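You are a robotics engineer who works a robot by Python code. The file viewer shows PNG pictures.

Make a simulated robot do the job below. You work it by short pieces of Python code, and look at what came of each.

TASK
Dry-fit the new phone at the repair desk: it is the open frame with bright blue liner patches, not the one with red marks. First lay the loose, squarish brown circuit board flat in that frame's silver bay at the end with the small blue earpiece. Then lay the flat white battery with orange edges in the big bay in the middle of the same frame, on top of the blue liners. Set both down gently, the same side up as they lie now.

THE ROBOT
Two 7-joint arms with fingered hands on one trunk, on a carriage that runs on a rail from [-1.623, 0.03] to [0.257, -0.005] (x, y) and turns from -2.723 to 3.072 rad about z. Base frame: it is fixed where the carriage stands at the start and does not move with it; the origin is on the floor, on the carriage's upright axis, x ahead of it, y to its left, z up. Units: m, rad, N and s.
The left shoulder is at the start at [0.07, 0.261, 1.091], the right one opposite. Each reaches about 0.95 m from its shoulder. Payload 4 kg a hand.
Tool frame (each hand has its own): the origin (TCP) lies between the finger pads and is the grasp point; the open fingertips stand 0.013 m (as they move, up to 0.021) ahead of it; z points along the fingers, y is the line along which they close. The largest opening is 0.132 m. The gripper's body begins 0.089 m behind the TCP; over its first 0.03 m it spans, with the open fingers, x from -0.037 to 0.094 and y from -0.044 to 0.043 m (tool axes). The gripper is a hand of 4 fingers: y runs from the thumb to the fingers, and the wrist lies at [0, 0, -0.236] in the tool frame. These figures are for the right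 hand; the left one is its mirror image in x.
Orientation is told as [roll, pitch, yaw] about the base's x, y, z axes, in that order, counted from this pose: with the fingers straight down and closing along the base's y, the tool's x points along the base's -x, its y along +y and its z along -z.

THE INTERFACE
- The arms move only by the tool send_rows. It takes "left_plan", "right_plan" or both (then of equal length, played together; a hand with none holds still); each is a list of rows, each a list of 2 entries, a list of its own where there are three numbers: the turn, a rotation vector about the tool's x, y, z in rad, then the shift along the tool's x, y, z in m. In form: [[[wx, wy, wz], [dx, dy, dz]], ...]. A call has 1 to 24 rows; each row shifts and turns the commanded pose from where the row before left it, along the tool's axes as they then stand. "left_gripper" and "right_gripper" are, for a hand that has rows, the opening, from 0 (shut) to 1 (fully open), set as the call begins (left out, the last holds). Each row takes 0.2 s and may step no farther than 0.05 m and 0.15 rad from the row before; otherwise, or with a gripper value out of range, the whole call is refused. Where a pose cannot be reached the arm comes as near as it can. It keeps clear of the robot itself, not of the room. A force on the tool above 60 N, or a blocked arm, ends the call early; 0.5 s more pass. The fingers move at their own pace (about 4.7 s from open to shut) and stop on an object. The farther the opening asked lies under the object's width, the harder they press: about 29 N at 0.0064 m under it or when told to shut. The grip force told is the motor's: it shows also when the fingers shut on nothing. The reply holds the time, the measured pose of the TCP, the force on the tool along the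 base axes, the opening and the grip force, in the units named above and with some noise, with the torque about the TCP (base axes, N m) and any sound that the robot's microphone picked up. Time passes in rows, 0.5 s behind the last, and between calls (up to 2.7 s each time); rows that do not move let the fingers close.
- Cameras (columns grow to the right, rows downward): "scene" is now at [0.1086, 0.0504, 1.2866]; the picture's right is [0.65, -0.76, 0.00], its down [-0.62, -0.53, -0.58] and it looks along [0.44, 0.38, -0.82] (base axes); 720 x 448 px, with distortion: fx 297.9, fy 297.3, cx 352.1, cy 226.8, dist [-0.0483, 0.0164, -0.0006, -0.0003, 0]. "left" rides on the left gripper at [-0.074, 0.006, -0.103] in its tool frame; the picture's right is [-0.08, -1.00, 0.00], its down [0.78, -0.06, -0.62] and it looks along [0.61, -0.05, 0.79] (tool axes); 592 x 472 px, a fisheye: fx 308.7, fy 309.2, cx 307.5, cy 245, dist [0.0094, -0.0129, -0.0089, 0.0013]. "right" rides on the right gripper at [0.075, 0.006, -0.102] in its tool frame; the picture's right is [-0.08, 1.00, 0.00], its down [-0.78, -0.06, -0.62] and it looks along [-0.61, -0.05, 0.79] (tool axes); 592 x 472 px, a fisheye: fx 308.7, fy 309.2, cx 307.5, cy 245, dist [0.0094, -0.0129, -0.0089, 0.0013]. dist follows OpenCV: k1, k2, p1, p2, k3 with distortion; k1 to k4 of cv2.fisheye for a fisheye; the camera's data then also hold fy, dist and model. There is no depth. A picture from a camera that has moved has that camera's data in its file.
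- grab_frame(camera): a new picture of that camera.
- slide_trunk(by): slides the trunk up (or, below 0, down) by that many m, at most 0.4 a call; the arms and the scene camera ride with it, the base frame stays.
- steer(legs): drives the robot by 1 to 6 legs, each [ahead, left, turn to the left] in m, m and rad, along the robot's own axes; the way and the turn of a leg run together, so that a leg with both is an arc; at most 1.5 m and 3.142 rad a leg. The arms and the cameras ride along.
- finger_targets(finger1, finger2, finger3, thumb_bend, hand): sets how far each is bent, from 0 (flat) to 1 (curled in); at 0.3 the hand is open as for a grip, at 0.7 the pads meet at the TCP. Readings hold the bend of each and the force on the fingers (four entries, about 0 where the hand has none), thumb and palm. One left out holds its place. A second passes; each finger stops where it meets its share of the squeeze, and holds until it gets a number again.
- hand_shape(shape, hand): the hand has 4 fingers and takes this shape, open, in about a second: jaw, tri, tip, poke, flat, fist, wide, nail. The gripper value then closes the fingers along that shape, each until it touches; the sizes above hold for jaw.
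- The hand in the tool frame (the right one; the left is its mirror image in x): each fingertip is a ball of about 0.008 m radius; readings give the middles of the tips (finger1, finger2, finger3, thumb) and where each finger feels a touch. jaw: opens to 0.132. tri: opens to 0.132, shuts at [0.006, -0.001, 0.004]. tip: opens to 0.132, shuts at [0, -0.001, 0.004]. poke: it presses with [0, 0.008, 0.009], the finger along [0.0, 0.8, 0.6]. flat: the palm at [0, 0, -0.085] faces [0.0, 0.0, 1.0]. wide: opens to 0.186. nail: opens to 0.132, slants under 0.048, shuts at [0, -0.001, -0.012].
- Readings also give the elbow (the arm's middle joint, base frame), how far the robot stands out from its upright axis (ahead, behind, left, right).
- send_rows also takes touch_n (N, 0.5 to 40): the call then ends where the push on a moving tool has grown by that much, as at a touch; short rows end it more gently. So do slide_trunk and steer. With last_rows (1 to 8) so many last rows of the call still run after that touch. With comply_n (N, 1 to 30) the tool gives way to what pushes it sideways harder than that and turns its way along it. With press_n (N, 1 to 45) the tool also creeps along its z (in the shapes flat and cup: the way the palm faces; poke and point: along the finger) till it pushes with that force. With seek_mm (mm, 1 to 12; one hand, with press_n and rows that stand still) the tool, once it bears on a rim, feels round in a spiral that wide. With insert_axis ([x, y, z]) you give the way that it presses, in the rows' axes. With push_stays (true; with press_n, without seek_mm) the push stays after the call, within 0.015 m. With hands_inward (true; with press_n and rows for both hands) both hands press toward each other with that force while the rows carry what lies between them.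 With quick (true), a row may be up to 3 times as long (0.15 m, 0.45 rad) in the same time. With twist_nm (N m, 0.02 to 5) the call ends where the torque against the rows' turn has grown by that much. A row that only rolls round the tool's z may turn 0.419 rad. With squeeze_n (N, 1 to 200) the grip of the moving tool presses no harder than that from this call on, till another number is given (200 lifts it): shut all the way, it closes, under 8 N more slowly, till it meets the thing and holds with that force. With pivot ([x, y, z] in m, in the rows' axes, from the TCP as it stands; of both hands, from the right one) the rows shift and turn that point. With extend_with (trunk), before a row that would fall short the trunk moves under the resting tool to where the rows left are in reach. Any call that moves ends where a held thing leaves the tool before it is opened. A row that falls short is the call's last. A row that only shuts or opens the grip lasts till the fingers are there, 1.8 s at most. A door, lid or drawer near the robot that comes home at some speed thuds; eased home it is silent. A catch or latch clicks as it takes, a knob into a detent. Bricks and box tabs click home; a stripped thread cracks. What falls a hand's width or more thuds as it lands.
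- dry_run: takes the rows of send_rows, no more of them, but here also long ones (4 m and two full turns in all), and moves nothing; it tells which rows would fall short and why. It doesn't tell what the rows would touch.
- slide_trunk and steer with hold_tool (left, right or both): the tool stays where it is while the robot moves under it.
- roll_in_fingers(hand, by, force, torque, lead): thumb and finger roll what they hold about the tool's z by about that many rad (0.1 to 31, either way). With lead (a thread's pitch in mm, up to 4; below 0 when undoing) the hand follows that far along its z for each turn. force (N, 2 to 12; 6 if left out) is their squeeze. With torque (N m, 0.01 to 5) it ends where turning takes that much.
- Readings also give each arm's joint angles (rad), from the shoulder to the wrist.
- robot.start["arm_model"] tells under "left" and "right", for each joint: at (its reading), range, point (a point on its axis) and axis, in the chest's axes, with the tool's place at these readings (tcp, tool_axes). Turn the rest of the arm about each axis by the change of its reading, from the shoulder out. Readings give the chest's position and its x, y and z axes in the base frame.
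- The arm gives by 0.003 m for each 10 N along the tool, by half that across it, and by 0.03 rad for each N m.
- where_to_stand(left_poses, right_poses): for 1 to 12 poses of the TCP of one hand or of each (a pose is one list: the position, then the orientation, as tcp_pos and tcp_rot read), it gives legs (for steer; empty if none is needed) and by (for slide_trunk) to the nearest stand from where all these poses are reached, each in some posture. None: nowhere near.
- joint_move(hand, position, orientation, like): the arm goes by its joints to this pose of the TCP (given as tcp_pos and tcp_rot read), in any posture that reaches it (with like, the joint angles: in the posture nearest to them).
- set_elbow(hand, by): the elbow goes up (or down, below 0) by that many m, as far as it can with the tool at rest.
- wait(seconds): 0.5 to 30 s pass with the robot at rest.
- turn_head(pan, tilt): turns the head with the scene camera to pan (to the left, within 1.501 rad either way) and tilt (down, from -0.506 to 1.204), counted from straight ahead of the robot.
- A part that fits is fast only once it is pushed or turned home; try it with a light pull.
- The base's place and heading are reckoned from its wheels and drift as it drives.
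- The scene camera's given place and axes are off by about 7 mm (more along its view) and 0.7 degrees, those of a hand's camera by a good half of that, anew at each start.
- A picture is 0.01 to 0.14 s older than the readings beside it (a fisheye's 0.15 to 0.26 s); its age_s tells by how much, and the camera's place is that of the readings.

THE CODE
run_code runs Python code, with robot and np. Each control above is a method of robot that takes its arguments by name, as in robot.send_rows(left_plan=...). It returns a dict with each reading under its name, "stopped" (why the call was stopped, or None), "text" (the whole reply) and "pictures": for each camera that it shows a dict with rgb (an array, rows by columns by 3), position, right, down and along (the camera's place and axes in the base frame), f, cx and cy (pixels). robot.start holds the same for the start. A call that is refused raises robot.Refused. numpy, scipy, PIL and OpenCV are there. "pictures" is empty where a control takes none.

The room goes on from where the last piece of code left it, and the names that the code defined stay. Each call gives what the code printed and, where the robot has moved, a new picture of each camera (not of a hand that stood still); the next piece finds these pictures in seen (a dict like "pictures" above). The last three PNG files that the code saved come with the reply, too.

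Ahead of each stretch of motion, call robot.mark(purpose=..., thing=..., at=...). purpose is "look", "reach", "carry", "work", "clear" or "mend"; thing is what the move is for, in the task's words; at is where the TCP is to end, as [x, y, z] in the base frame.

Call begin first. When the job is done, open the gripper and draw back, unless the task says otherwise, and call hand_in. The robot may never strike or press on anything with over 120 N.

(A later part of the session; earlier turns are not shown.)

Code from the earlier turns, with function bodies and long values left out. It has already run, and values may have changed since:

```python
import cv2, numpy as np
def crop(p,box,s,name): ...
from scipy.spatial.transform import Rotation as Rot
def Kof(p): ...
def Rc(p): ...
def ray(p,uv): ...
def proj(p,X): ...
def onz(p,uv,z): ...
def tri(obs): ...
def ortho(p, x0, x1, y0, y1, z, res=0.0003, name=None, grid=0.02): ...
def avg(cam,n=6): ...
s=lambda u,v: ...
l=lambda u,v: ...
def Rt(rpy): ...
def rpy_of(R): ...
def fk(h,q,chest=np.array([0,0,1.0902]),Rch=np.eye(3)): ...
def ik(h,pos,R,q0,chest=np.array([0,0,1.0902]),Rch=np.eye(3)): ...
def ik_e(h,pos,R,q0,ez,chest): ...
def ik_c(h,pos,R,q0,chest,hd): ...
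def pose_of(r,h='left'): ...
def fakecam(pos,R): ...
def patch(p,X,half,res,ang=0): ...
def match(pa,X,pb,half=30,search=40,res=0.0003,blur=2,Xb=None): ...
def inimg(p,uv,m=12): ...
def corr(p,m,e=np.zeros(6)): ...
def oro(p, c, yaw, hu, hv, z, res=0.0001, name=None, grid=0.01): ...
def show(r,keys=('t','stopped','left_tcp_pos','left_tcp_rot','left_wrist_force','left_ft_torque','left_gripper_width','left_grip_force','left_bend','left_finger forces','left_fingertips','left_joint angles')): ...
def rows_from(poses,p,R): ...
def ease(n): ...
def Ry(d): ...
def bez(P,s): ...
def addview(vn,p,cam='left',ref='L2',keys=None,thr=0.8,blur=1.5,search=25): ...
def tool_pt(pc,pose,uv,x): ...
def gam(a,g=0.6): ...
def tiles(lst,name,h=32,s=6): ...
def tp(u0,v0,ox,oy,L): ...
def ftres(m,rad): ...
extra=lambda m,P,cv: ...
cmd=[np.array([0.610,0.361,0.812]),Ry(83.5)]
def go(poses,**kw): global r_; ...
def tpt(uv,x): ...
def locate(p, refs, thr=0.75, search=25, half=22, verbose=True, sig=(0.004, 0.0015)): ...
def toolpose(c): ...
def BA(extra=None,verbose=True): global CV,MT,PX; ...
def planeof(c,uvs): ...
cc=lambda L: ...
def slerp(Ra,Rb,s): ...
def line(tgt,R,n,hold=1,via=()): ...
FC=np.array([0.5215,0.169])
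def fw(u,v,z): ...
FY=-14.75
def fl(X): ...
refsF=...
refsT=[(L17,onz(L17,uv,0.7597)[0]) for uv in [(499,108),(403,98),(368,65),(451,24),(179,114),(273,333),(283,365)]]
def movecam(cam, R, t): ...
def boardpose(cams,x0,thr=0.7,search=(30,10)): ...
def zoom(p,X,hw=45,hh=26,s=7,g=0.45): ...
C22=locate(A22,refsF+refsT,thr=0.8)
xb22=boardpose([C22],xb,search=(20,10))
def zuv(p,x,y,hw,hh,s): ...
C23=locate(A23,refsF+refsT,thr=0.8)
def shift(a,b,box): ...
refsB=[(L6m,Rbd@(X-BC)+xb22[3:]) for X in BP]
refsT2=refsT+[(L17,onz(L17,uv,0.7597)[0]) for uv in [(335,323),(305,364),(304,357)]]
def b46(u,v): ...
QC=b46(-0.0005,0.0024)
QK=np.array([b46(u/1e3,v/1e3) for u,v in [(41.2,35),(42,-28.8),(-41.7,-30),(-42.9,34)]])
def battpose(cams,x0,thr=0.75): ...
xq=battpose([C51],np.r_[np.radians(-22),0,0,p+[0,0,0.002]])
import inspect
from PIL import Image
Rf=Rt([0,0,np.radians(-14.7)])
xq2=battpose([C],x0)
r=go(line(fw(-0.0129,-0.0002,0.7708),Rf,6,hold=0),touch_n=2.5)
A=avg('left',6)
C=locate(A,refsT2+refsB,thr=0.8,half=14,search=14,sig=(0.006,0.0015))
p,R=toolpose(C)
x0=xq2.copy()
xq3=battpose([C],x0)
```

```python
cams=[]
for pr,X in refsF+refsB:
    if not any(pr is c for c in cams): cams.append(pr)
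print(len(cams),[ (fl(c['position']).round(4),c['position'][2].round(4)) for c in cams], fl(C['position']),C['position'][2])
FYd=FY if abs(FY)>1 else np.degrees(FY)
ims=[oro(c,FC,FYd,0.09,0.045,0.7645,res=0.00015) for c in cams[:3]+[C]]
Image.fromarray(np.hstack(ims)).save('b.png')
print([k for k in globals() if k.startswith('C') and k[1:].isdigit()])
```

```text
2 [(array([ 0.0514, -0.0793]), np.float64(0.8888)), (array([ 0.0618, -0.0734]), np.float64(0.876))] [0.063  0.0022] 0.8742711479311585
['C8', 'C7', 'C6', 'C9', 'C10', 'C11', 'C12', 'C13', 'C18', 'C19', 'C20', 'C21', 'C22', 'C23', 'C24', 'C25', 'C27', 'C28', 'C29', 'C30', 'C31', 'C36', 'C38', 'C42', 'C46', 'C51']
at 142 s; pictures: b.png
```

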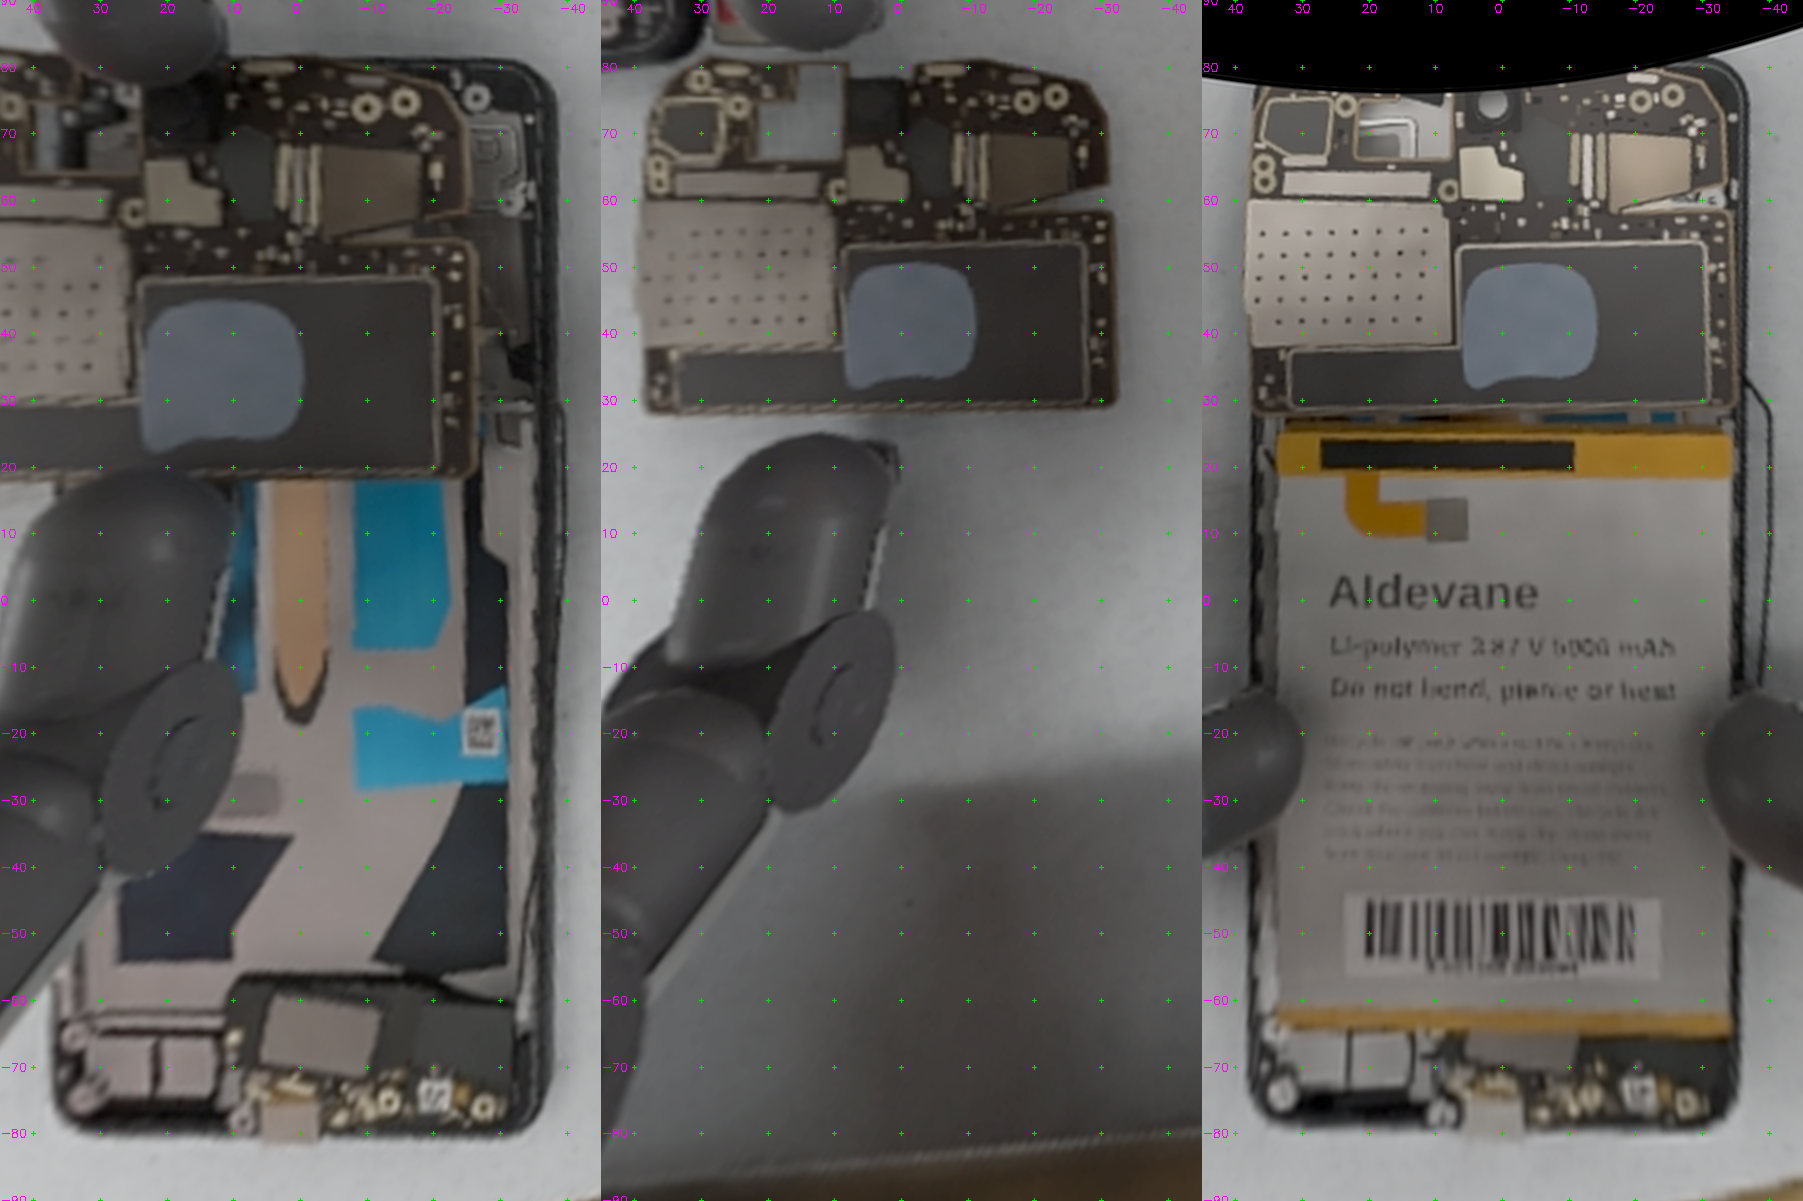

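```python
names=['C8','C7','C6','C9','C10','C11','C12','C13','C18','C19','C20','C21','C22','C23','C24','C25','C27','C28','C29','C30','C31','C36','C38','C42','C46','C51']
for n in names:
    c=globals()[n]
    try: print(n,fl(c['position']).round(3),c['position'][2].round(3))
    except Exception as e: print(n,e)
ims=[]
for n in names:
    try:
        im=oro(globals()[n],FC,FYd,0.09,0.045,0.7645,res=0.0005,grid=None).copy(); cv2.putText(im,n,(2,14),0,0.5,(255,0,0),1); ims.append(im)
    except Exception as e: pass
while len(ims)%9: ims.append(np.zeros_like(ims[0]))
Image.fromarray(np.vstack([np.hstack(ims[i:i+9]) for i in range(0,len(ims),9)])).save('b.png')
```

```text
C8 [0.033 0.285] 0.884
C7 [0.034 0.286] 0.86
C6 [0.033 0.286] 0.865
C9 [0.033 0.286] 0.868
C10 [0.031 0.285] 0.871
C11 [0.026 0.283] 0.869
C12 [0.032 0.285] 0.866
C13 [0.033 0.285] 0.861
C18 [ 0.052 -0.077] 0.873
C19 [ 0.053 -0.076] 0.867
C20 [ 0.053 -0.076] 0.867
C21 [ 0.056 -0.076] 0.867
C22 [ 0.059 -0.077] 0.867
C23 [ 0.135 -0.008] 0.974
C24 [0.293 0.241] 0.981
C25 [0.297 0.243] 0.949
C27 [0.297 0.242] 0.953
C28 [0.236 0.222] 0.96
C29 [0.236 0.222] 0.96
C30 [0.242 0.225] 0.958
C31 [0.264 0.234] 0.951
C36 [0.273 0.214] 0.956
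C38 [0.278 0.2  ] 0.949
C42 [0.282 0.195] 0.947
C46 [0.269 0.224] 0.947
C51 [0.063 0.004] 0.886
at 142 s; pictures: b.png
```

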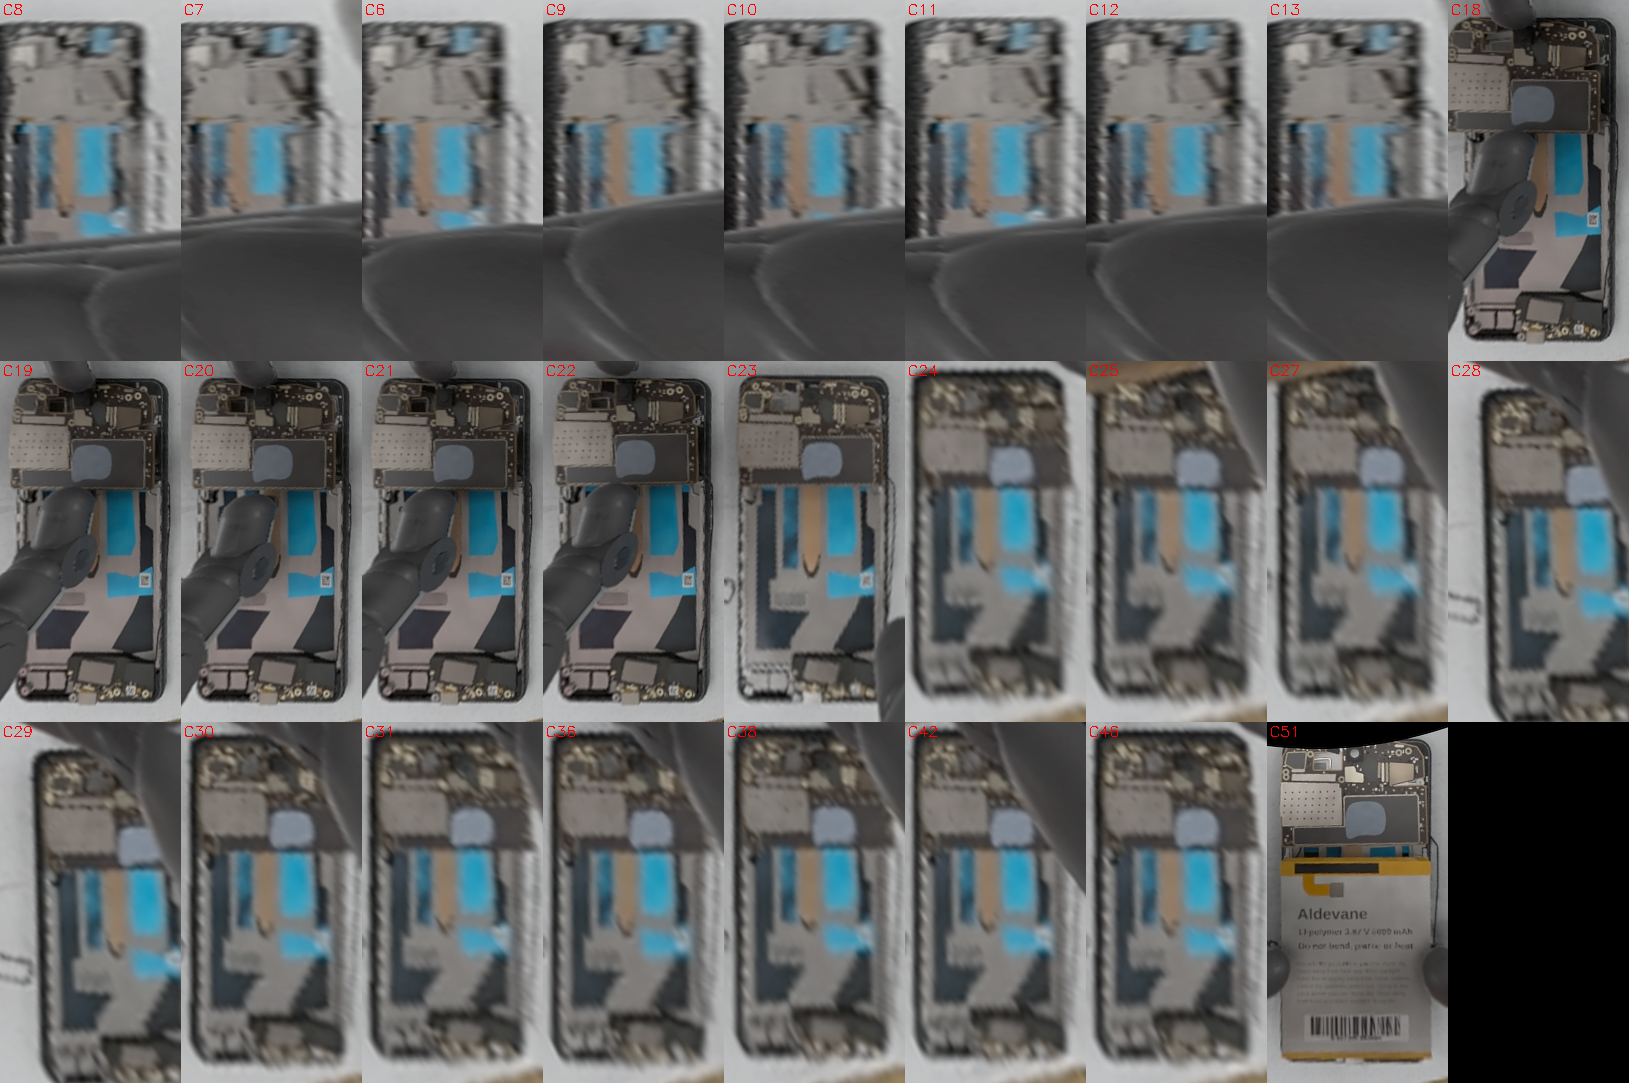

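```python
ims=[oro(c,FC,FYd,0.09,0.045,0.7645,res=0.00015) for c in [C22,C23,C]]
R=Rot.from_euler('zyx',xq3[:3]).as_matrix()
K=np.array([fl(R@(k-QC)+xq3[3:]) for k in QK])
for im in ims:
    pts=np.c_[(0.045-K[:,1])/0.00015,(0.09-K[:,0])/0.00015].round().astype(np.int32)
    cv2.polylines(im,[pts],True,(255,0,0),1)
Image.fromarray(np.hstack(ims)).save('b.png')
```

```text
at 142 s; pictures: b.png
```

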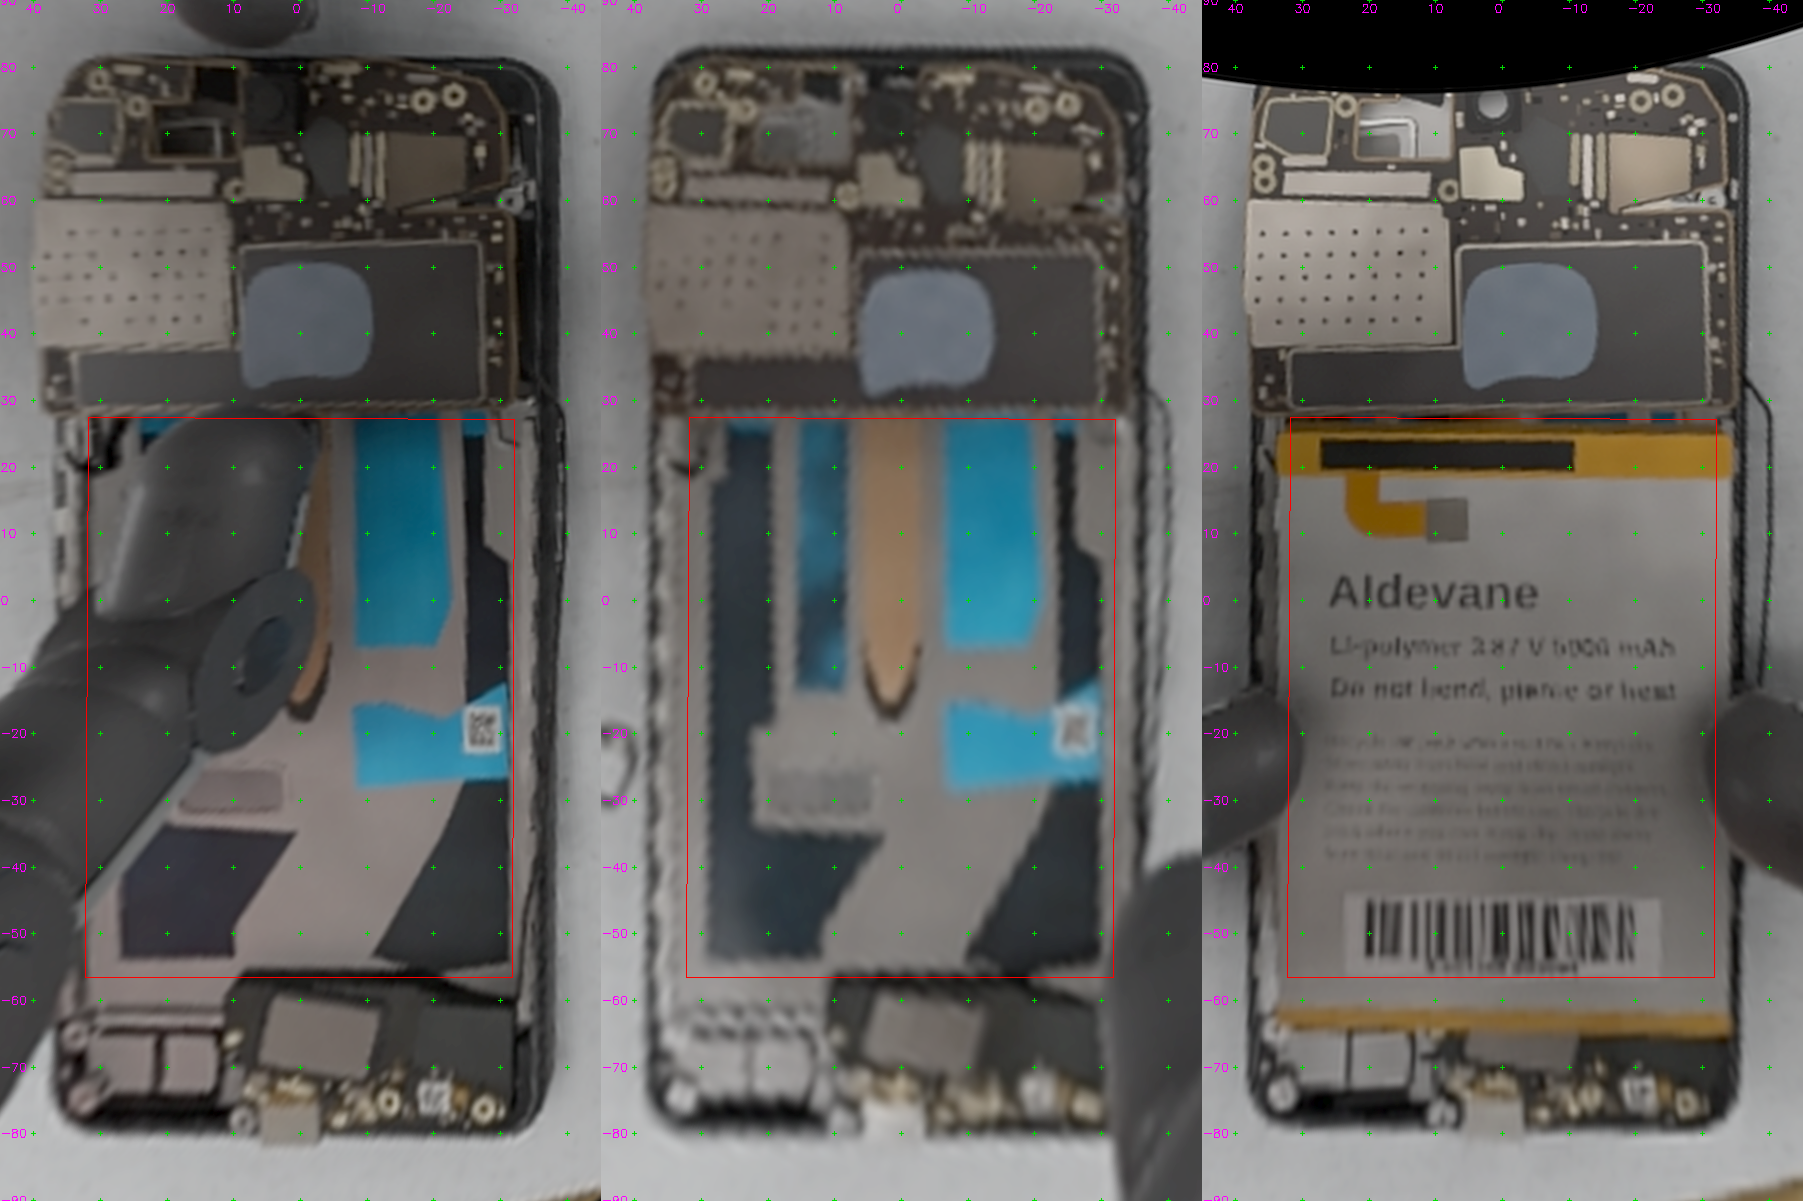

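```python
zs=np.arange(0.7700,0.7644,-0.0006)
poses=[(fw(-0.0129,-0.0002+0.0007*min(1,(i+1)/2),z),Rf) for i,z in enumerate(zs)]
r=go(poses,touch_n=2)
cmd[0]=np.array(r['left_tcp_pos'])
A=avg('left',6)
C=locate(A,refsT2+refsB,thr=0.8,half=14,search=14,sig=(0.006,0.0015))
p,R=toolpose(C); print(fl(p),p[2],np.degrees(rpy_of(R)))
x0=xq3.copy(); x0[5]=p[2]
xq4=battpose([C],x0)
Image.fromarray(A['rgb']).resize((1184,944),Image.LANCZOS).save('a.png')
oro(C,FC,FYd,0.09,0.055,0.7665,res=0.00015,name='b.png');
```

```text
t 143.0
stopped stopped in row 4 (left hand): the force on the tool changed by as much as was asked; the commanded pose now lies on the row's line, as far along as the tool got
left_tcp_pos [0.5078, 0.1734, 0.7689]
left_tcp_rot [0.001, 0.004, -0.256]
left_wrist_force [-0.2, 0.0, 0.0]
left_ft_torque [0.01, -0.02, -0.03]
left_gripper_width 0.1149
left_grip_force 5.7
left_bend [0.13, 0.56, 0.13, 0.42]
left_finger forces [0.0, 5.2, 0.0, 0.0, 5.3, 0.1]
left_fingertips [[-0.0229, 0.0919, -0.004], [-0.0005, 0.0335, -0.0056], [0.023, 0.0921, -0.0031], [0.0001, -0.036, -0.0086]]
left_joint angles [1.468, 0.785, -1.721, 2.155, -1.754, 1.429, -0.436]
>> left_touch: [-, [0.0007, 0.0325, 0.0011], -, [0.0005, -0.0318, 0.0015]]
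>> left joints allow a turn about the tool's z of: [2.618, -3.491]
>> stops so far: 1, the hardest at 62 N
>> stopped in row 4 (left hand): the force on the tool changed by as much as was asked; the commanded pose now lies on the row's line, as far along as the tool got
locate 15 [-0.0027 -0.0081 -0.0112 -0.0001 -0.0004 -0.0006] [0.1 0.6 0.7 0.4 0.8 1.1 1.1 0.4 1.1 0.8 2.3 0.4 0.3 1.  1.5]
[-0.0138  0.0008] 0.7689344832293579 [  0.0843  -0.2332 -15.224 ]
batt 15 0.1 [-22.6972  -2.3223  -0.9872] [-14.1   0.7] 0.7689
    [28.1 32.5] 0.7706
    [ 27.8 -31.3] 0.771
    [-55.9 -31. ] 0.7673
    [-55.9  33. ] 0.7669
at 143 s; pictures: scene, a.png, b.png
```

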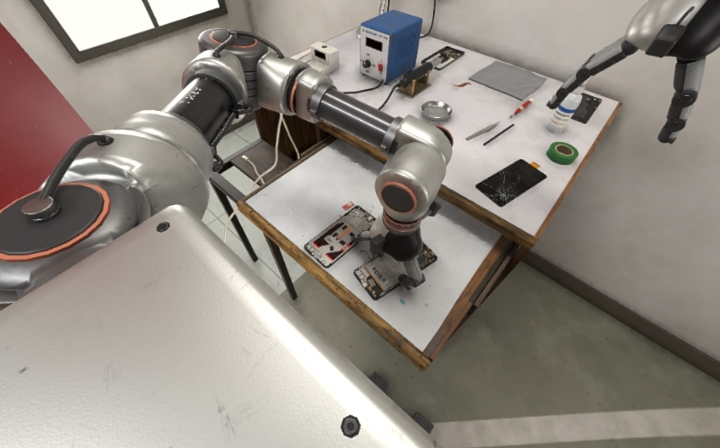

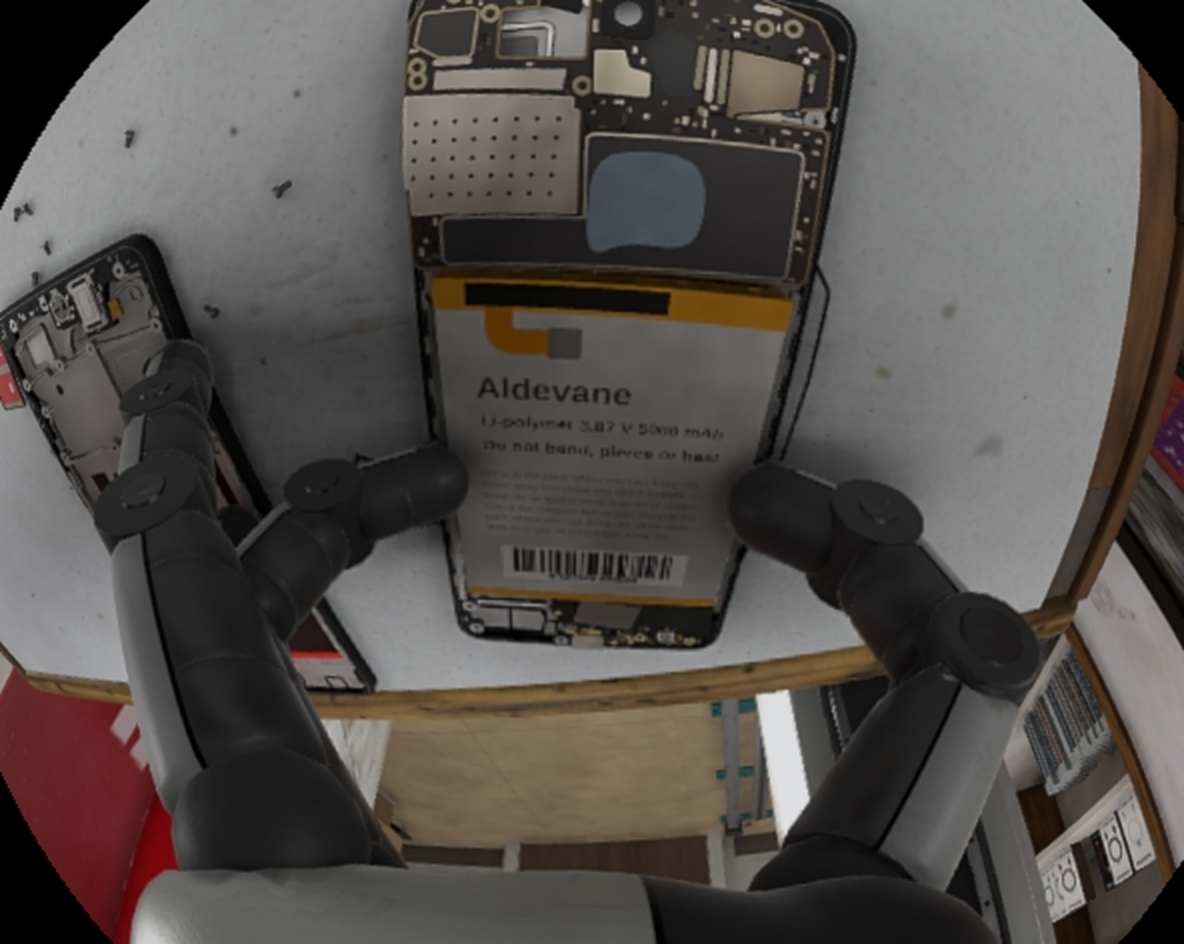

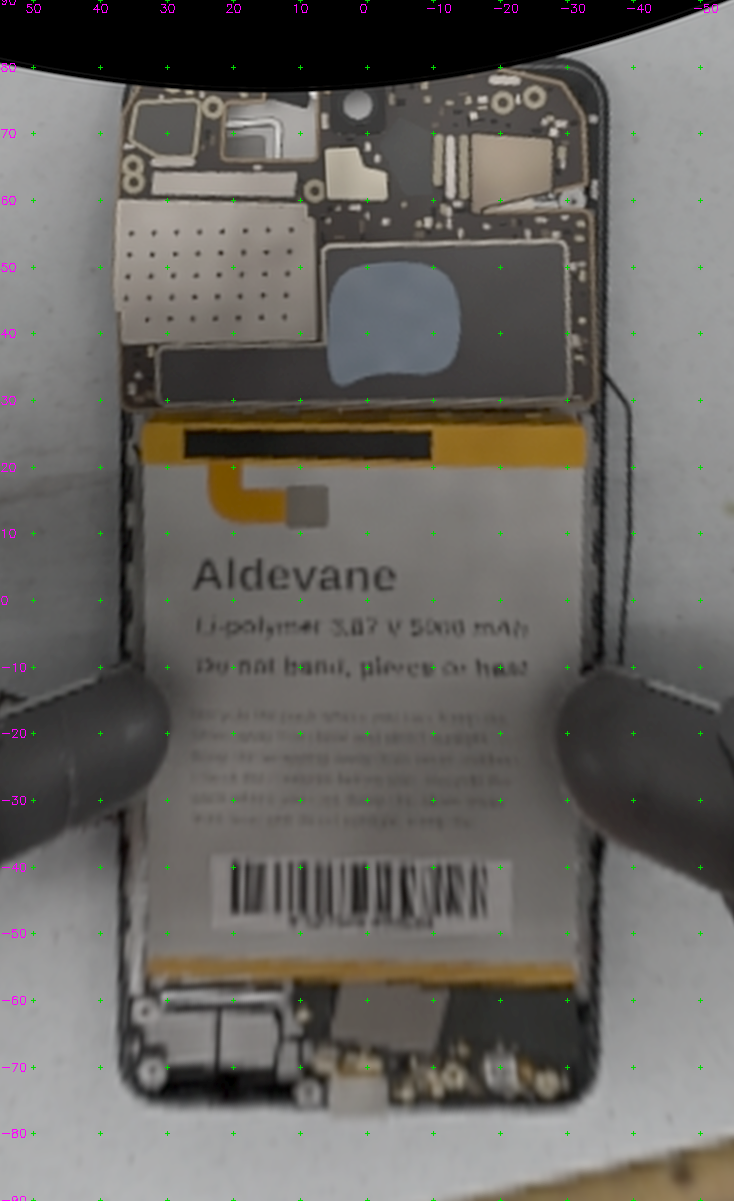

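```python
cmd[0]=fw(-0.0129,0.0005,0.7689)
Rf=Rt([0,0,np.radians(-14.25)])
robot.mark(purpose='carry',thing='flat white battery with orange edges',at=list(map(float,fw(-0.0142,0.0005,0.767))))
r=go([(fw(-0.0133,0.0005,0.7693),slerp(cmd[1],Rf,0.3)),(fw(-0.0138,0.0005,0.7693),slerp(cmd[1],Rf,0.7)),(fw(-0.0142,0.0005,0.7692),Rf)],touch_n=2.5)
A=avg('left',6)
C=locate(A,refsT2+refsB,thr=0.8,half=14,search=14,sig=(0.006,0.0015))
p,R=toolpose(C); print(fl(p),p[2],np.degrees(rpy_of(R)))
xq5=battpose([C],xq4)
Image.fromarray(A['rgb']).resize((1184,944),Image.LANCZOS).save('a.png')
oro(C,fw(0.028,0,0)[:2],FYd,0.015,0.042,0.7665,res=0.00006,name='b.png',grid=0.005);
```

```text
t 143.9
stopped None
left_tcp_pos [0.5072, 0.1729, 0.7704]
left_tcp_rot [0.0, 0.002, -0.246]
left_wrist_force [0.3, 0.2, -0.5]
left_ft_torque [0.02, 0.01, -0.06]
left_gripper_width 0.1149
left_grip_force 5.0
left_bend [0.13, 0.56, 0.13, 0.42]
left_finger forces [0.1, 5.1, 0.1, 0.0, 4.8, 0.0]
left_fingertips [[-0.0229, 0.0919, -0.004], [-0.0005, 0.0335, -0.0056], [0.023, 0.0921, -0.0031], [0.0001, -0.036, -0.0086]]
left_joint angles [1.468, 0.787, -1.719, 2.161, -1.754, 1.431, -0.424]
>> left_touch: [-, [0.0004, 0.0312, 0.0024], -, [0.0009, -0.0321, 0.0005]]
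>> left joints allow a turn about the tool's z of: [2.618, -3.491]
>> stops so far: 1, the hardest at 62 N
locate 15 [ 0.0016  0.0005 -0.0191 -0.0004 -0.0013 -0.0008] [0.7 0.1 0.1 0.7 0.3 0.4 0.9 0.3 1.3 0.8 2.8 0.2 0.4 0.5 1. ]
[-0.0147  0.0006] 0.7702647912582028 [  0.1357   0.2741 -15.1947]
batt 15 0.09 [-22.6454  -1.1822  -0.6799] [-15.    0.4] 0.7703
    [27.2 32.3] 0.771
    [ 26.9 -31.5] 0.7714
    [-56.7 -31.3] 0.7695
    [-56.8  32.7] 0.7691
at 144 s; pictures: scene, a.png, b.png
```

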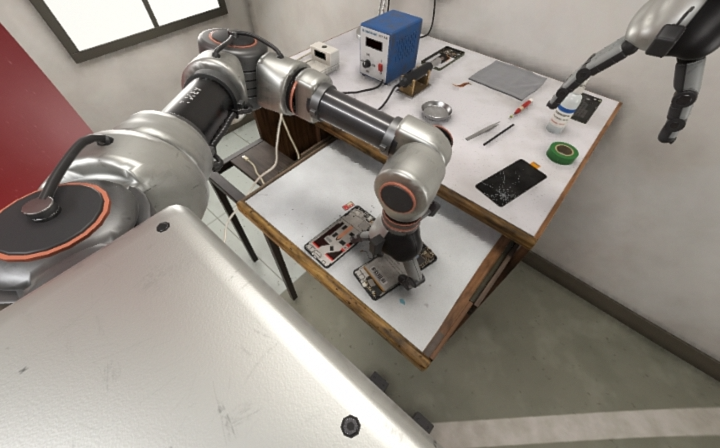

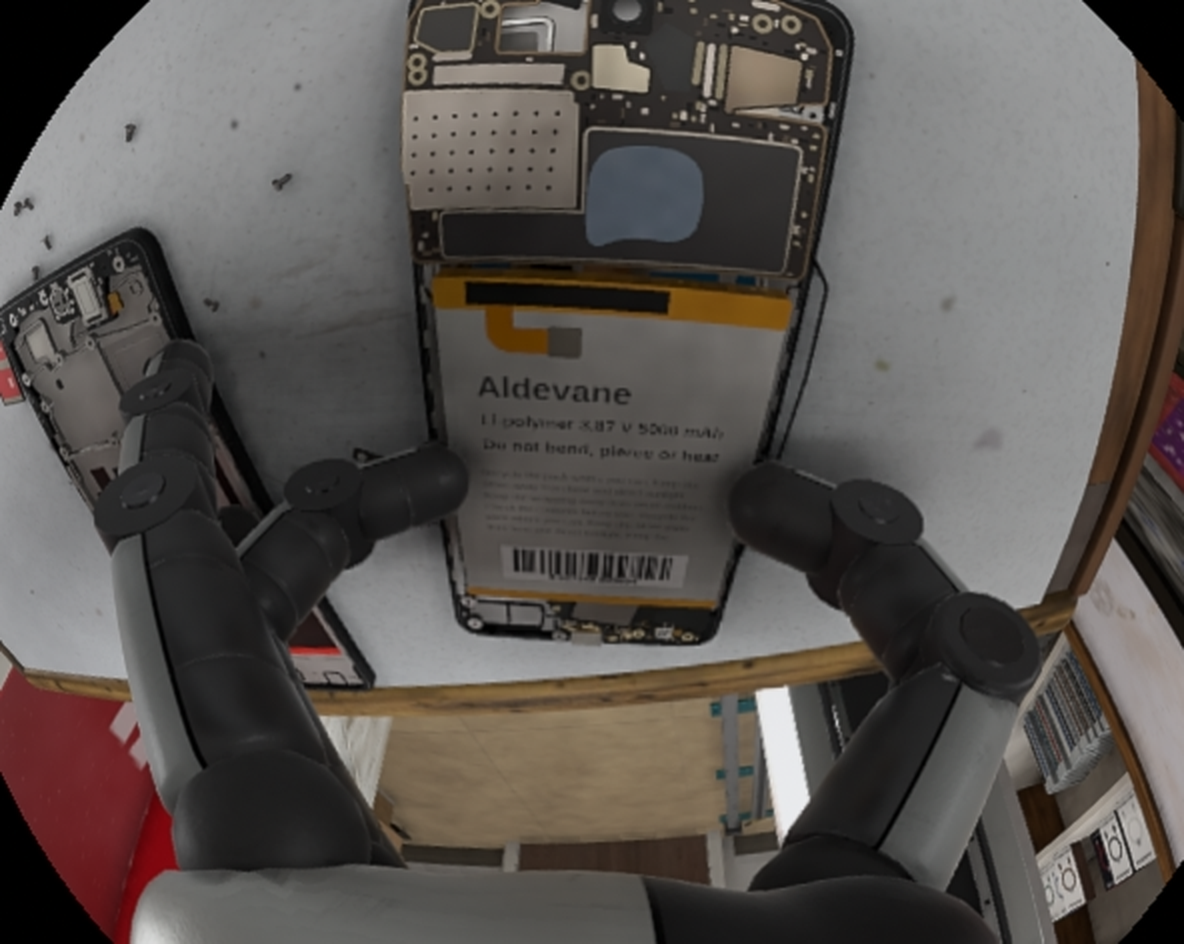

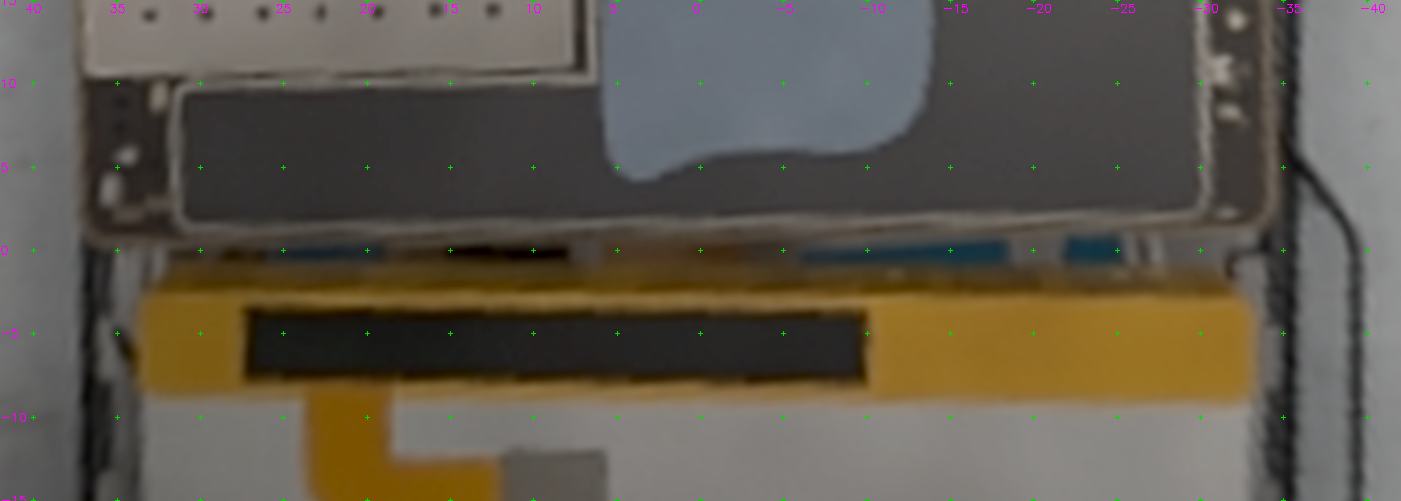

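```python
A55,C55=A,C
z0=cmd[0][2]
poses=[(fw(-0.0144,0.0005,z0-0.0006*(i+1)),Rf) for i in range(8)]
r=go(poses,touch_n=2)
A=avg('left',6)
C=locate(A,refsT2+refsB,thr=0.8,half=14,search=14,sig=(0.006,0.0015))
p,R=toolpose(C); print(fl(p),p[2],np.degrees(rpy_of(R)))
x0=xq5.copy(); x0[5]=p[2]
xq6=battpose([C],x0)
Image.fromarray(A['rgb']).resize((1184,944),Image.LANCZOS).save('a.png')
oro(C,fw(0.028,0,0)[:2],FYd,0.015,0.042,0.7665,res=0.00006,name='b.png',grid=0.005);
```

```text
t 145.1
stopped stopped in row 4 (left hand): the force on the tool changed by as much as was asked; the commanded pose now lies on the row's line, as far along as the tool got
left_tcp_pos [0.5067, 0.1742, 0.7681]
left_tcp_rot [0.002, 0.002, -0.246]
left_wrist_force [0.2, -0.1, 1.1]
left_ft_torque [0.05, 0.01, -0.01]
left_gripper_width 0.1149
left_grip_force 5.3
left_bend [0.13, 0.56, 0.13, 0.42]
left_finger forces [0.0, 5.3, 0.0, 0.0, 5.5, 0.0]
left_fingertips [[-0.0229, 0.0919, -0.004], [-0.0005, 0.0335, -0.0056], [0.023, 0.0921, -0.0031], [0.0001, -0.036, -0.0086]]
left_joint angles [1.466, 0.787, -1.719, 2.164, -1.756, 1.431, -0.421]
>> left_touch: [-, [-0.0001, 0.0318, 0.0019], -, [0.0001, -0.0319, 0.0011]]
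>> left joints allow a turn about the tool's z of: [2.618, -3.491]
>> stops so far: 1, the hardest at 62 N
>> stopped in row 4 (left hand): the force on the tool changed by as much as was asked; the commanded pose now lies on the row's line, as far along as the tool got
locate 15 [ 0.0051  0.0156 -0.0061  0.0026 -0.0006 -0.0009] [2.8 2.5 2.2 1.8 1.3 0.2 0.3 0.8 1.7 1.4 1.6 0.4 0.8 0.5 0.8]
[-0.0146  0.0002] 0.7703903019170857 [  0.1805   1.1182 -14.4484]
batt 15 0.09 [-21.9003  -1.0088  -0.5573] [-14.9   0. ] 0.7704
    [26.9 32.5] 0.7711
    [ 27.4 -31.3] 0.7714
    [-56.3 -32.2] 0.7698
    [-57.2  31.8] 0.7695
at 145 s; pictures: scene, a.png, b.png
```

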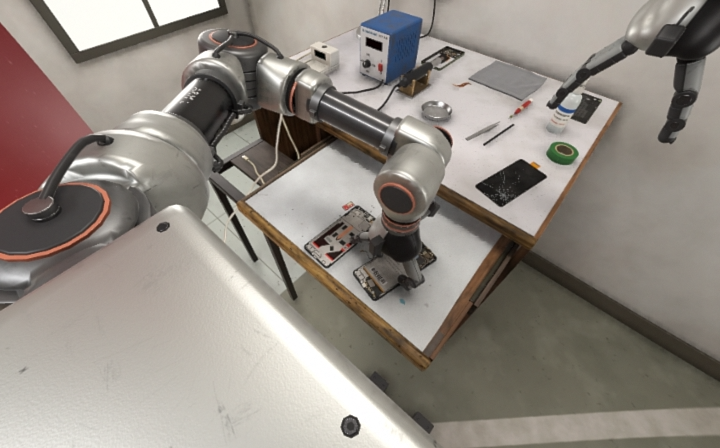

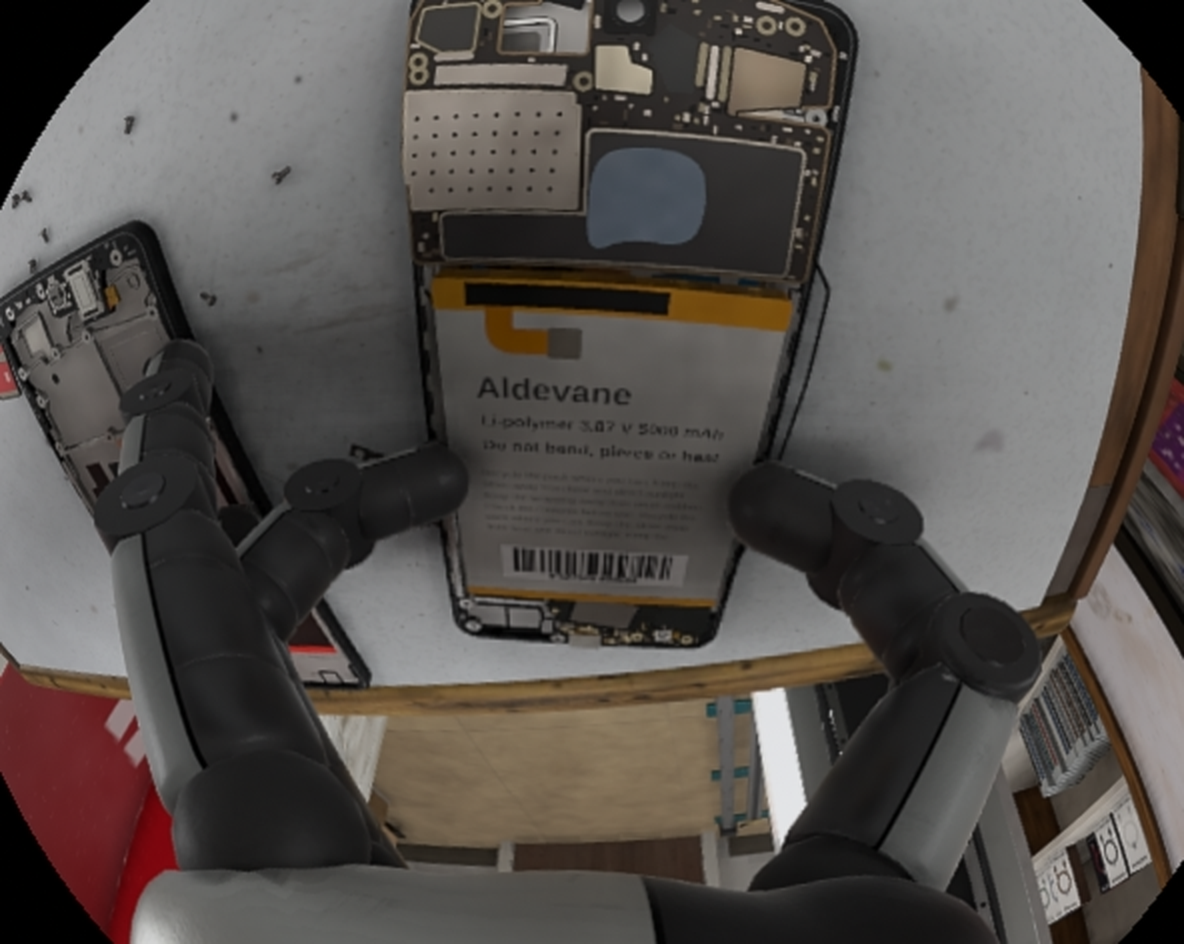

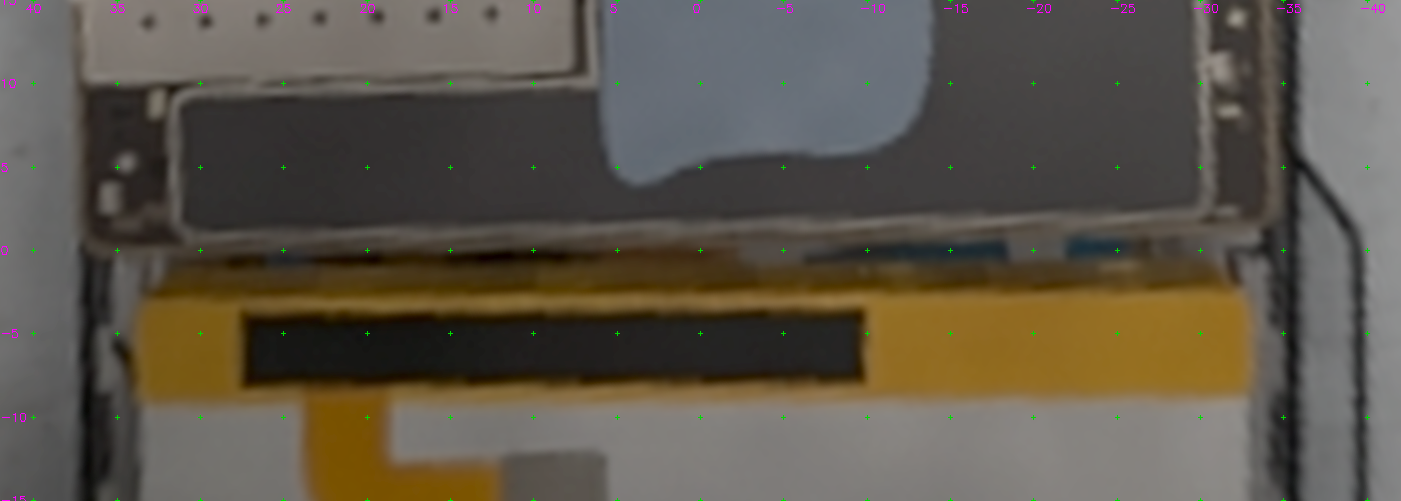

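```python
A56=A
print([ (fl(np.array(X)).round(4),round(X[2],4)) for _,X in refsB])
print([ (fl(np.array(X)).round(4),round(X[2],4)) for _,X in refsT2])
for nm,a in (('55',A55),('56',A56)):
    print('---',nm)
    c=locate(a,refsT2+refsT,thr=0.75,half=14,search=16,sig=(0.006,0.0015))
    p,R=toolpose(c); print(fl(p),p[2],np.degrees(rpy_of(R)))
    x0=xq5.copy(); x0[5]=p[2]
    battpose([c],x0)
    boardpose([c],xb22)
    globals()['Ct'+nm]=c
ims=[oro(c,FC,FYd,0.09,0.055,0.7645,res=0.00015) for c in [Ct55,Ct56]]
Image.fromarray(np.hstack(ims)).save('b.png')
```

```text
[(array([ 0.0752, -0.0244]), np.float64(0.7673)), (array([ 0.0743, -0.0199]), np.float64(0.7672)), (array([ 0.0792, -0.0079]), np.float64(0.7667)), (array([0.0613, 0.0083]), np.float64(0.7664)), (array([0.0741, 0.0285]), np.float64(0.7655)), (array([0.0779, 0.0335]), np.float64(0.7653)), (array([0.0645, 0.0389]), np.float64(0.7653)), (array([ 0.0671, -0.0282]), np.float64(0.7676)), (array([ 0.0564, -0.0308]), np.float64(0.7678)), (array([ 0.0486, -0.0316]), np.float64(0.768)), (array([ 0.037, -0.031]), np.float64(0.7681)), (array([ 0.0318, -0.0325]), np.float64(0.7682)), (array([0.0298, 0.0344]), np.float64(0.766)), (array([ 0.0591, -0.0135]), np.float64(0.7672)), (array([ 0.0535, -0.0283]), np.float64(0.7691)), (array([ 0.0323, -0.0296]), np.float64(0.7694)), (array([0.052 , 0.0058]), np.float64(0.7679)), (array([ 0.0495, -0.0104]), np.float64(0.7685)), (array([ 0.037 , -0.0118]), np.float64(0.7688)), (array([0.0473, 0.0043]), np.float64(0.7681)), (array([0.0393, 0.008 ]), np.float64(0.7681)), (array([ 0.0576, -0.0049]), np.float64(0.7669))]
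[(array([-0.0387, -0.0652]), np.float64(0.7597)), (array([ 0.0097, -0.0589]), np.float64(0.7597)), (array([ 0.0266, -0.0705]), np.float64(0.7597)), (array([-0.0057, -0.0964]), np.float64(0.7597)), (array([ 0.1055, -0.0455]), np.float64(0.7597)), (array([0.0615, 0.1055]), np.float64(0.7597)), (array([0.0534, 0.1521]), np.float64(0.7597)), (array([0.0189, 0.0897]), np.float64(0.7597)), (array([0.0352, 0.1484]), np.float64(0.7597)), (array([0.0369, 0.1369]), np.float64(0.7597))]
--- 55
locate 11 [-0.0013  0.0004 -0.0176 -0.0004 -0.0007 -0.0006] [0.4 0.1 0.3 0.2 0.3 0.6 0.8 0.4 0.1 0.3 0.2]
[-0.0147  0.0008] 0.7703491333085872 [ -0.022    0.2269 -15.1096]
batt 15 0.1 [-22.5586  -1.1822  -0.8357] [-15.1   0.6] 0.7703
    [27.1 32.6] 0.7711
    [ 26.9 -31.2] 0.7716
    [-56.7 -31.1] 0.7696
    [-56.9  32.9] 0.7691
11 res 0.31 ang [-186.6258   -1.3122   -0.2548] [0.1846 1.1237 1.5771] t [0.5728 0.149  0.7679] [0.0001 0.0001 0.0004]
0 [ 75.1 -24.3] 0.7683
5 [78.1 33.6] 0.7685
11 [ 31.6 -32.1] 0.7673
12 [30.  34.8] 0.7674
--- 56
locate 11 [-0.001   0.0003 -0.0092  0.      0.0004 -0.0005] [0.4 0.2 0.2 0.3 0.2 0.7 0.6 0.4 0.2 0.2 0.3]
[-0.0158  0.0006] 0.7695124748787971 [  0.0585   0.1869 -14.6267]
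batt 15 0.09 [-22.0912  -1.8801  -0.9152] [-16.1   0.5] 0.7696
    [25.8 32.8] 0.7708
    [ 26.2 -31. ] 0.7713
    [-57.5 -31.6] 0.7683
    [-58.2  32.4] 0.7678
11 res 0.2 ang [-186.4814    0.3563   -1.7322] [0.1782 1.1016 1.3574] t [0.5717 0.1494 0.7678] [0.0001 0.     0.0003]
0 [ 73.9 -24.1] 0.7684
5 [76.8 33.8] 0.7666
11 [ 30.5 -32.1] 0.7686
12 [28.7 34.8] 0.7665
at 145 s; pictures: b.png
```

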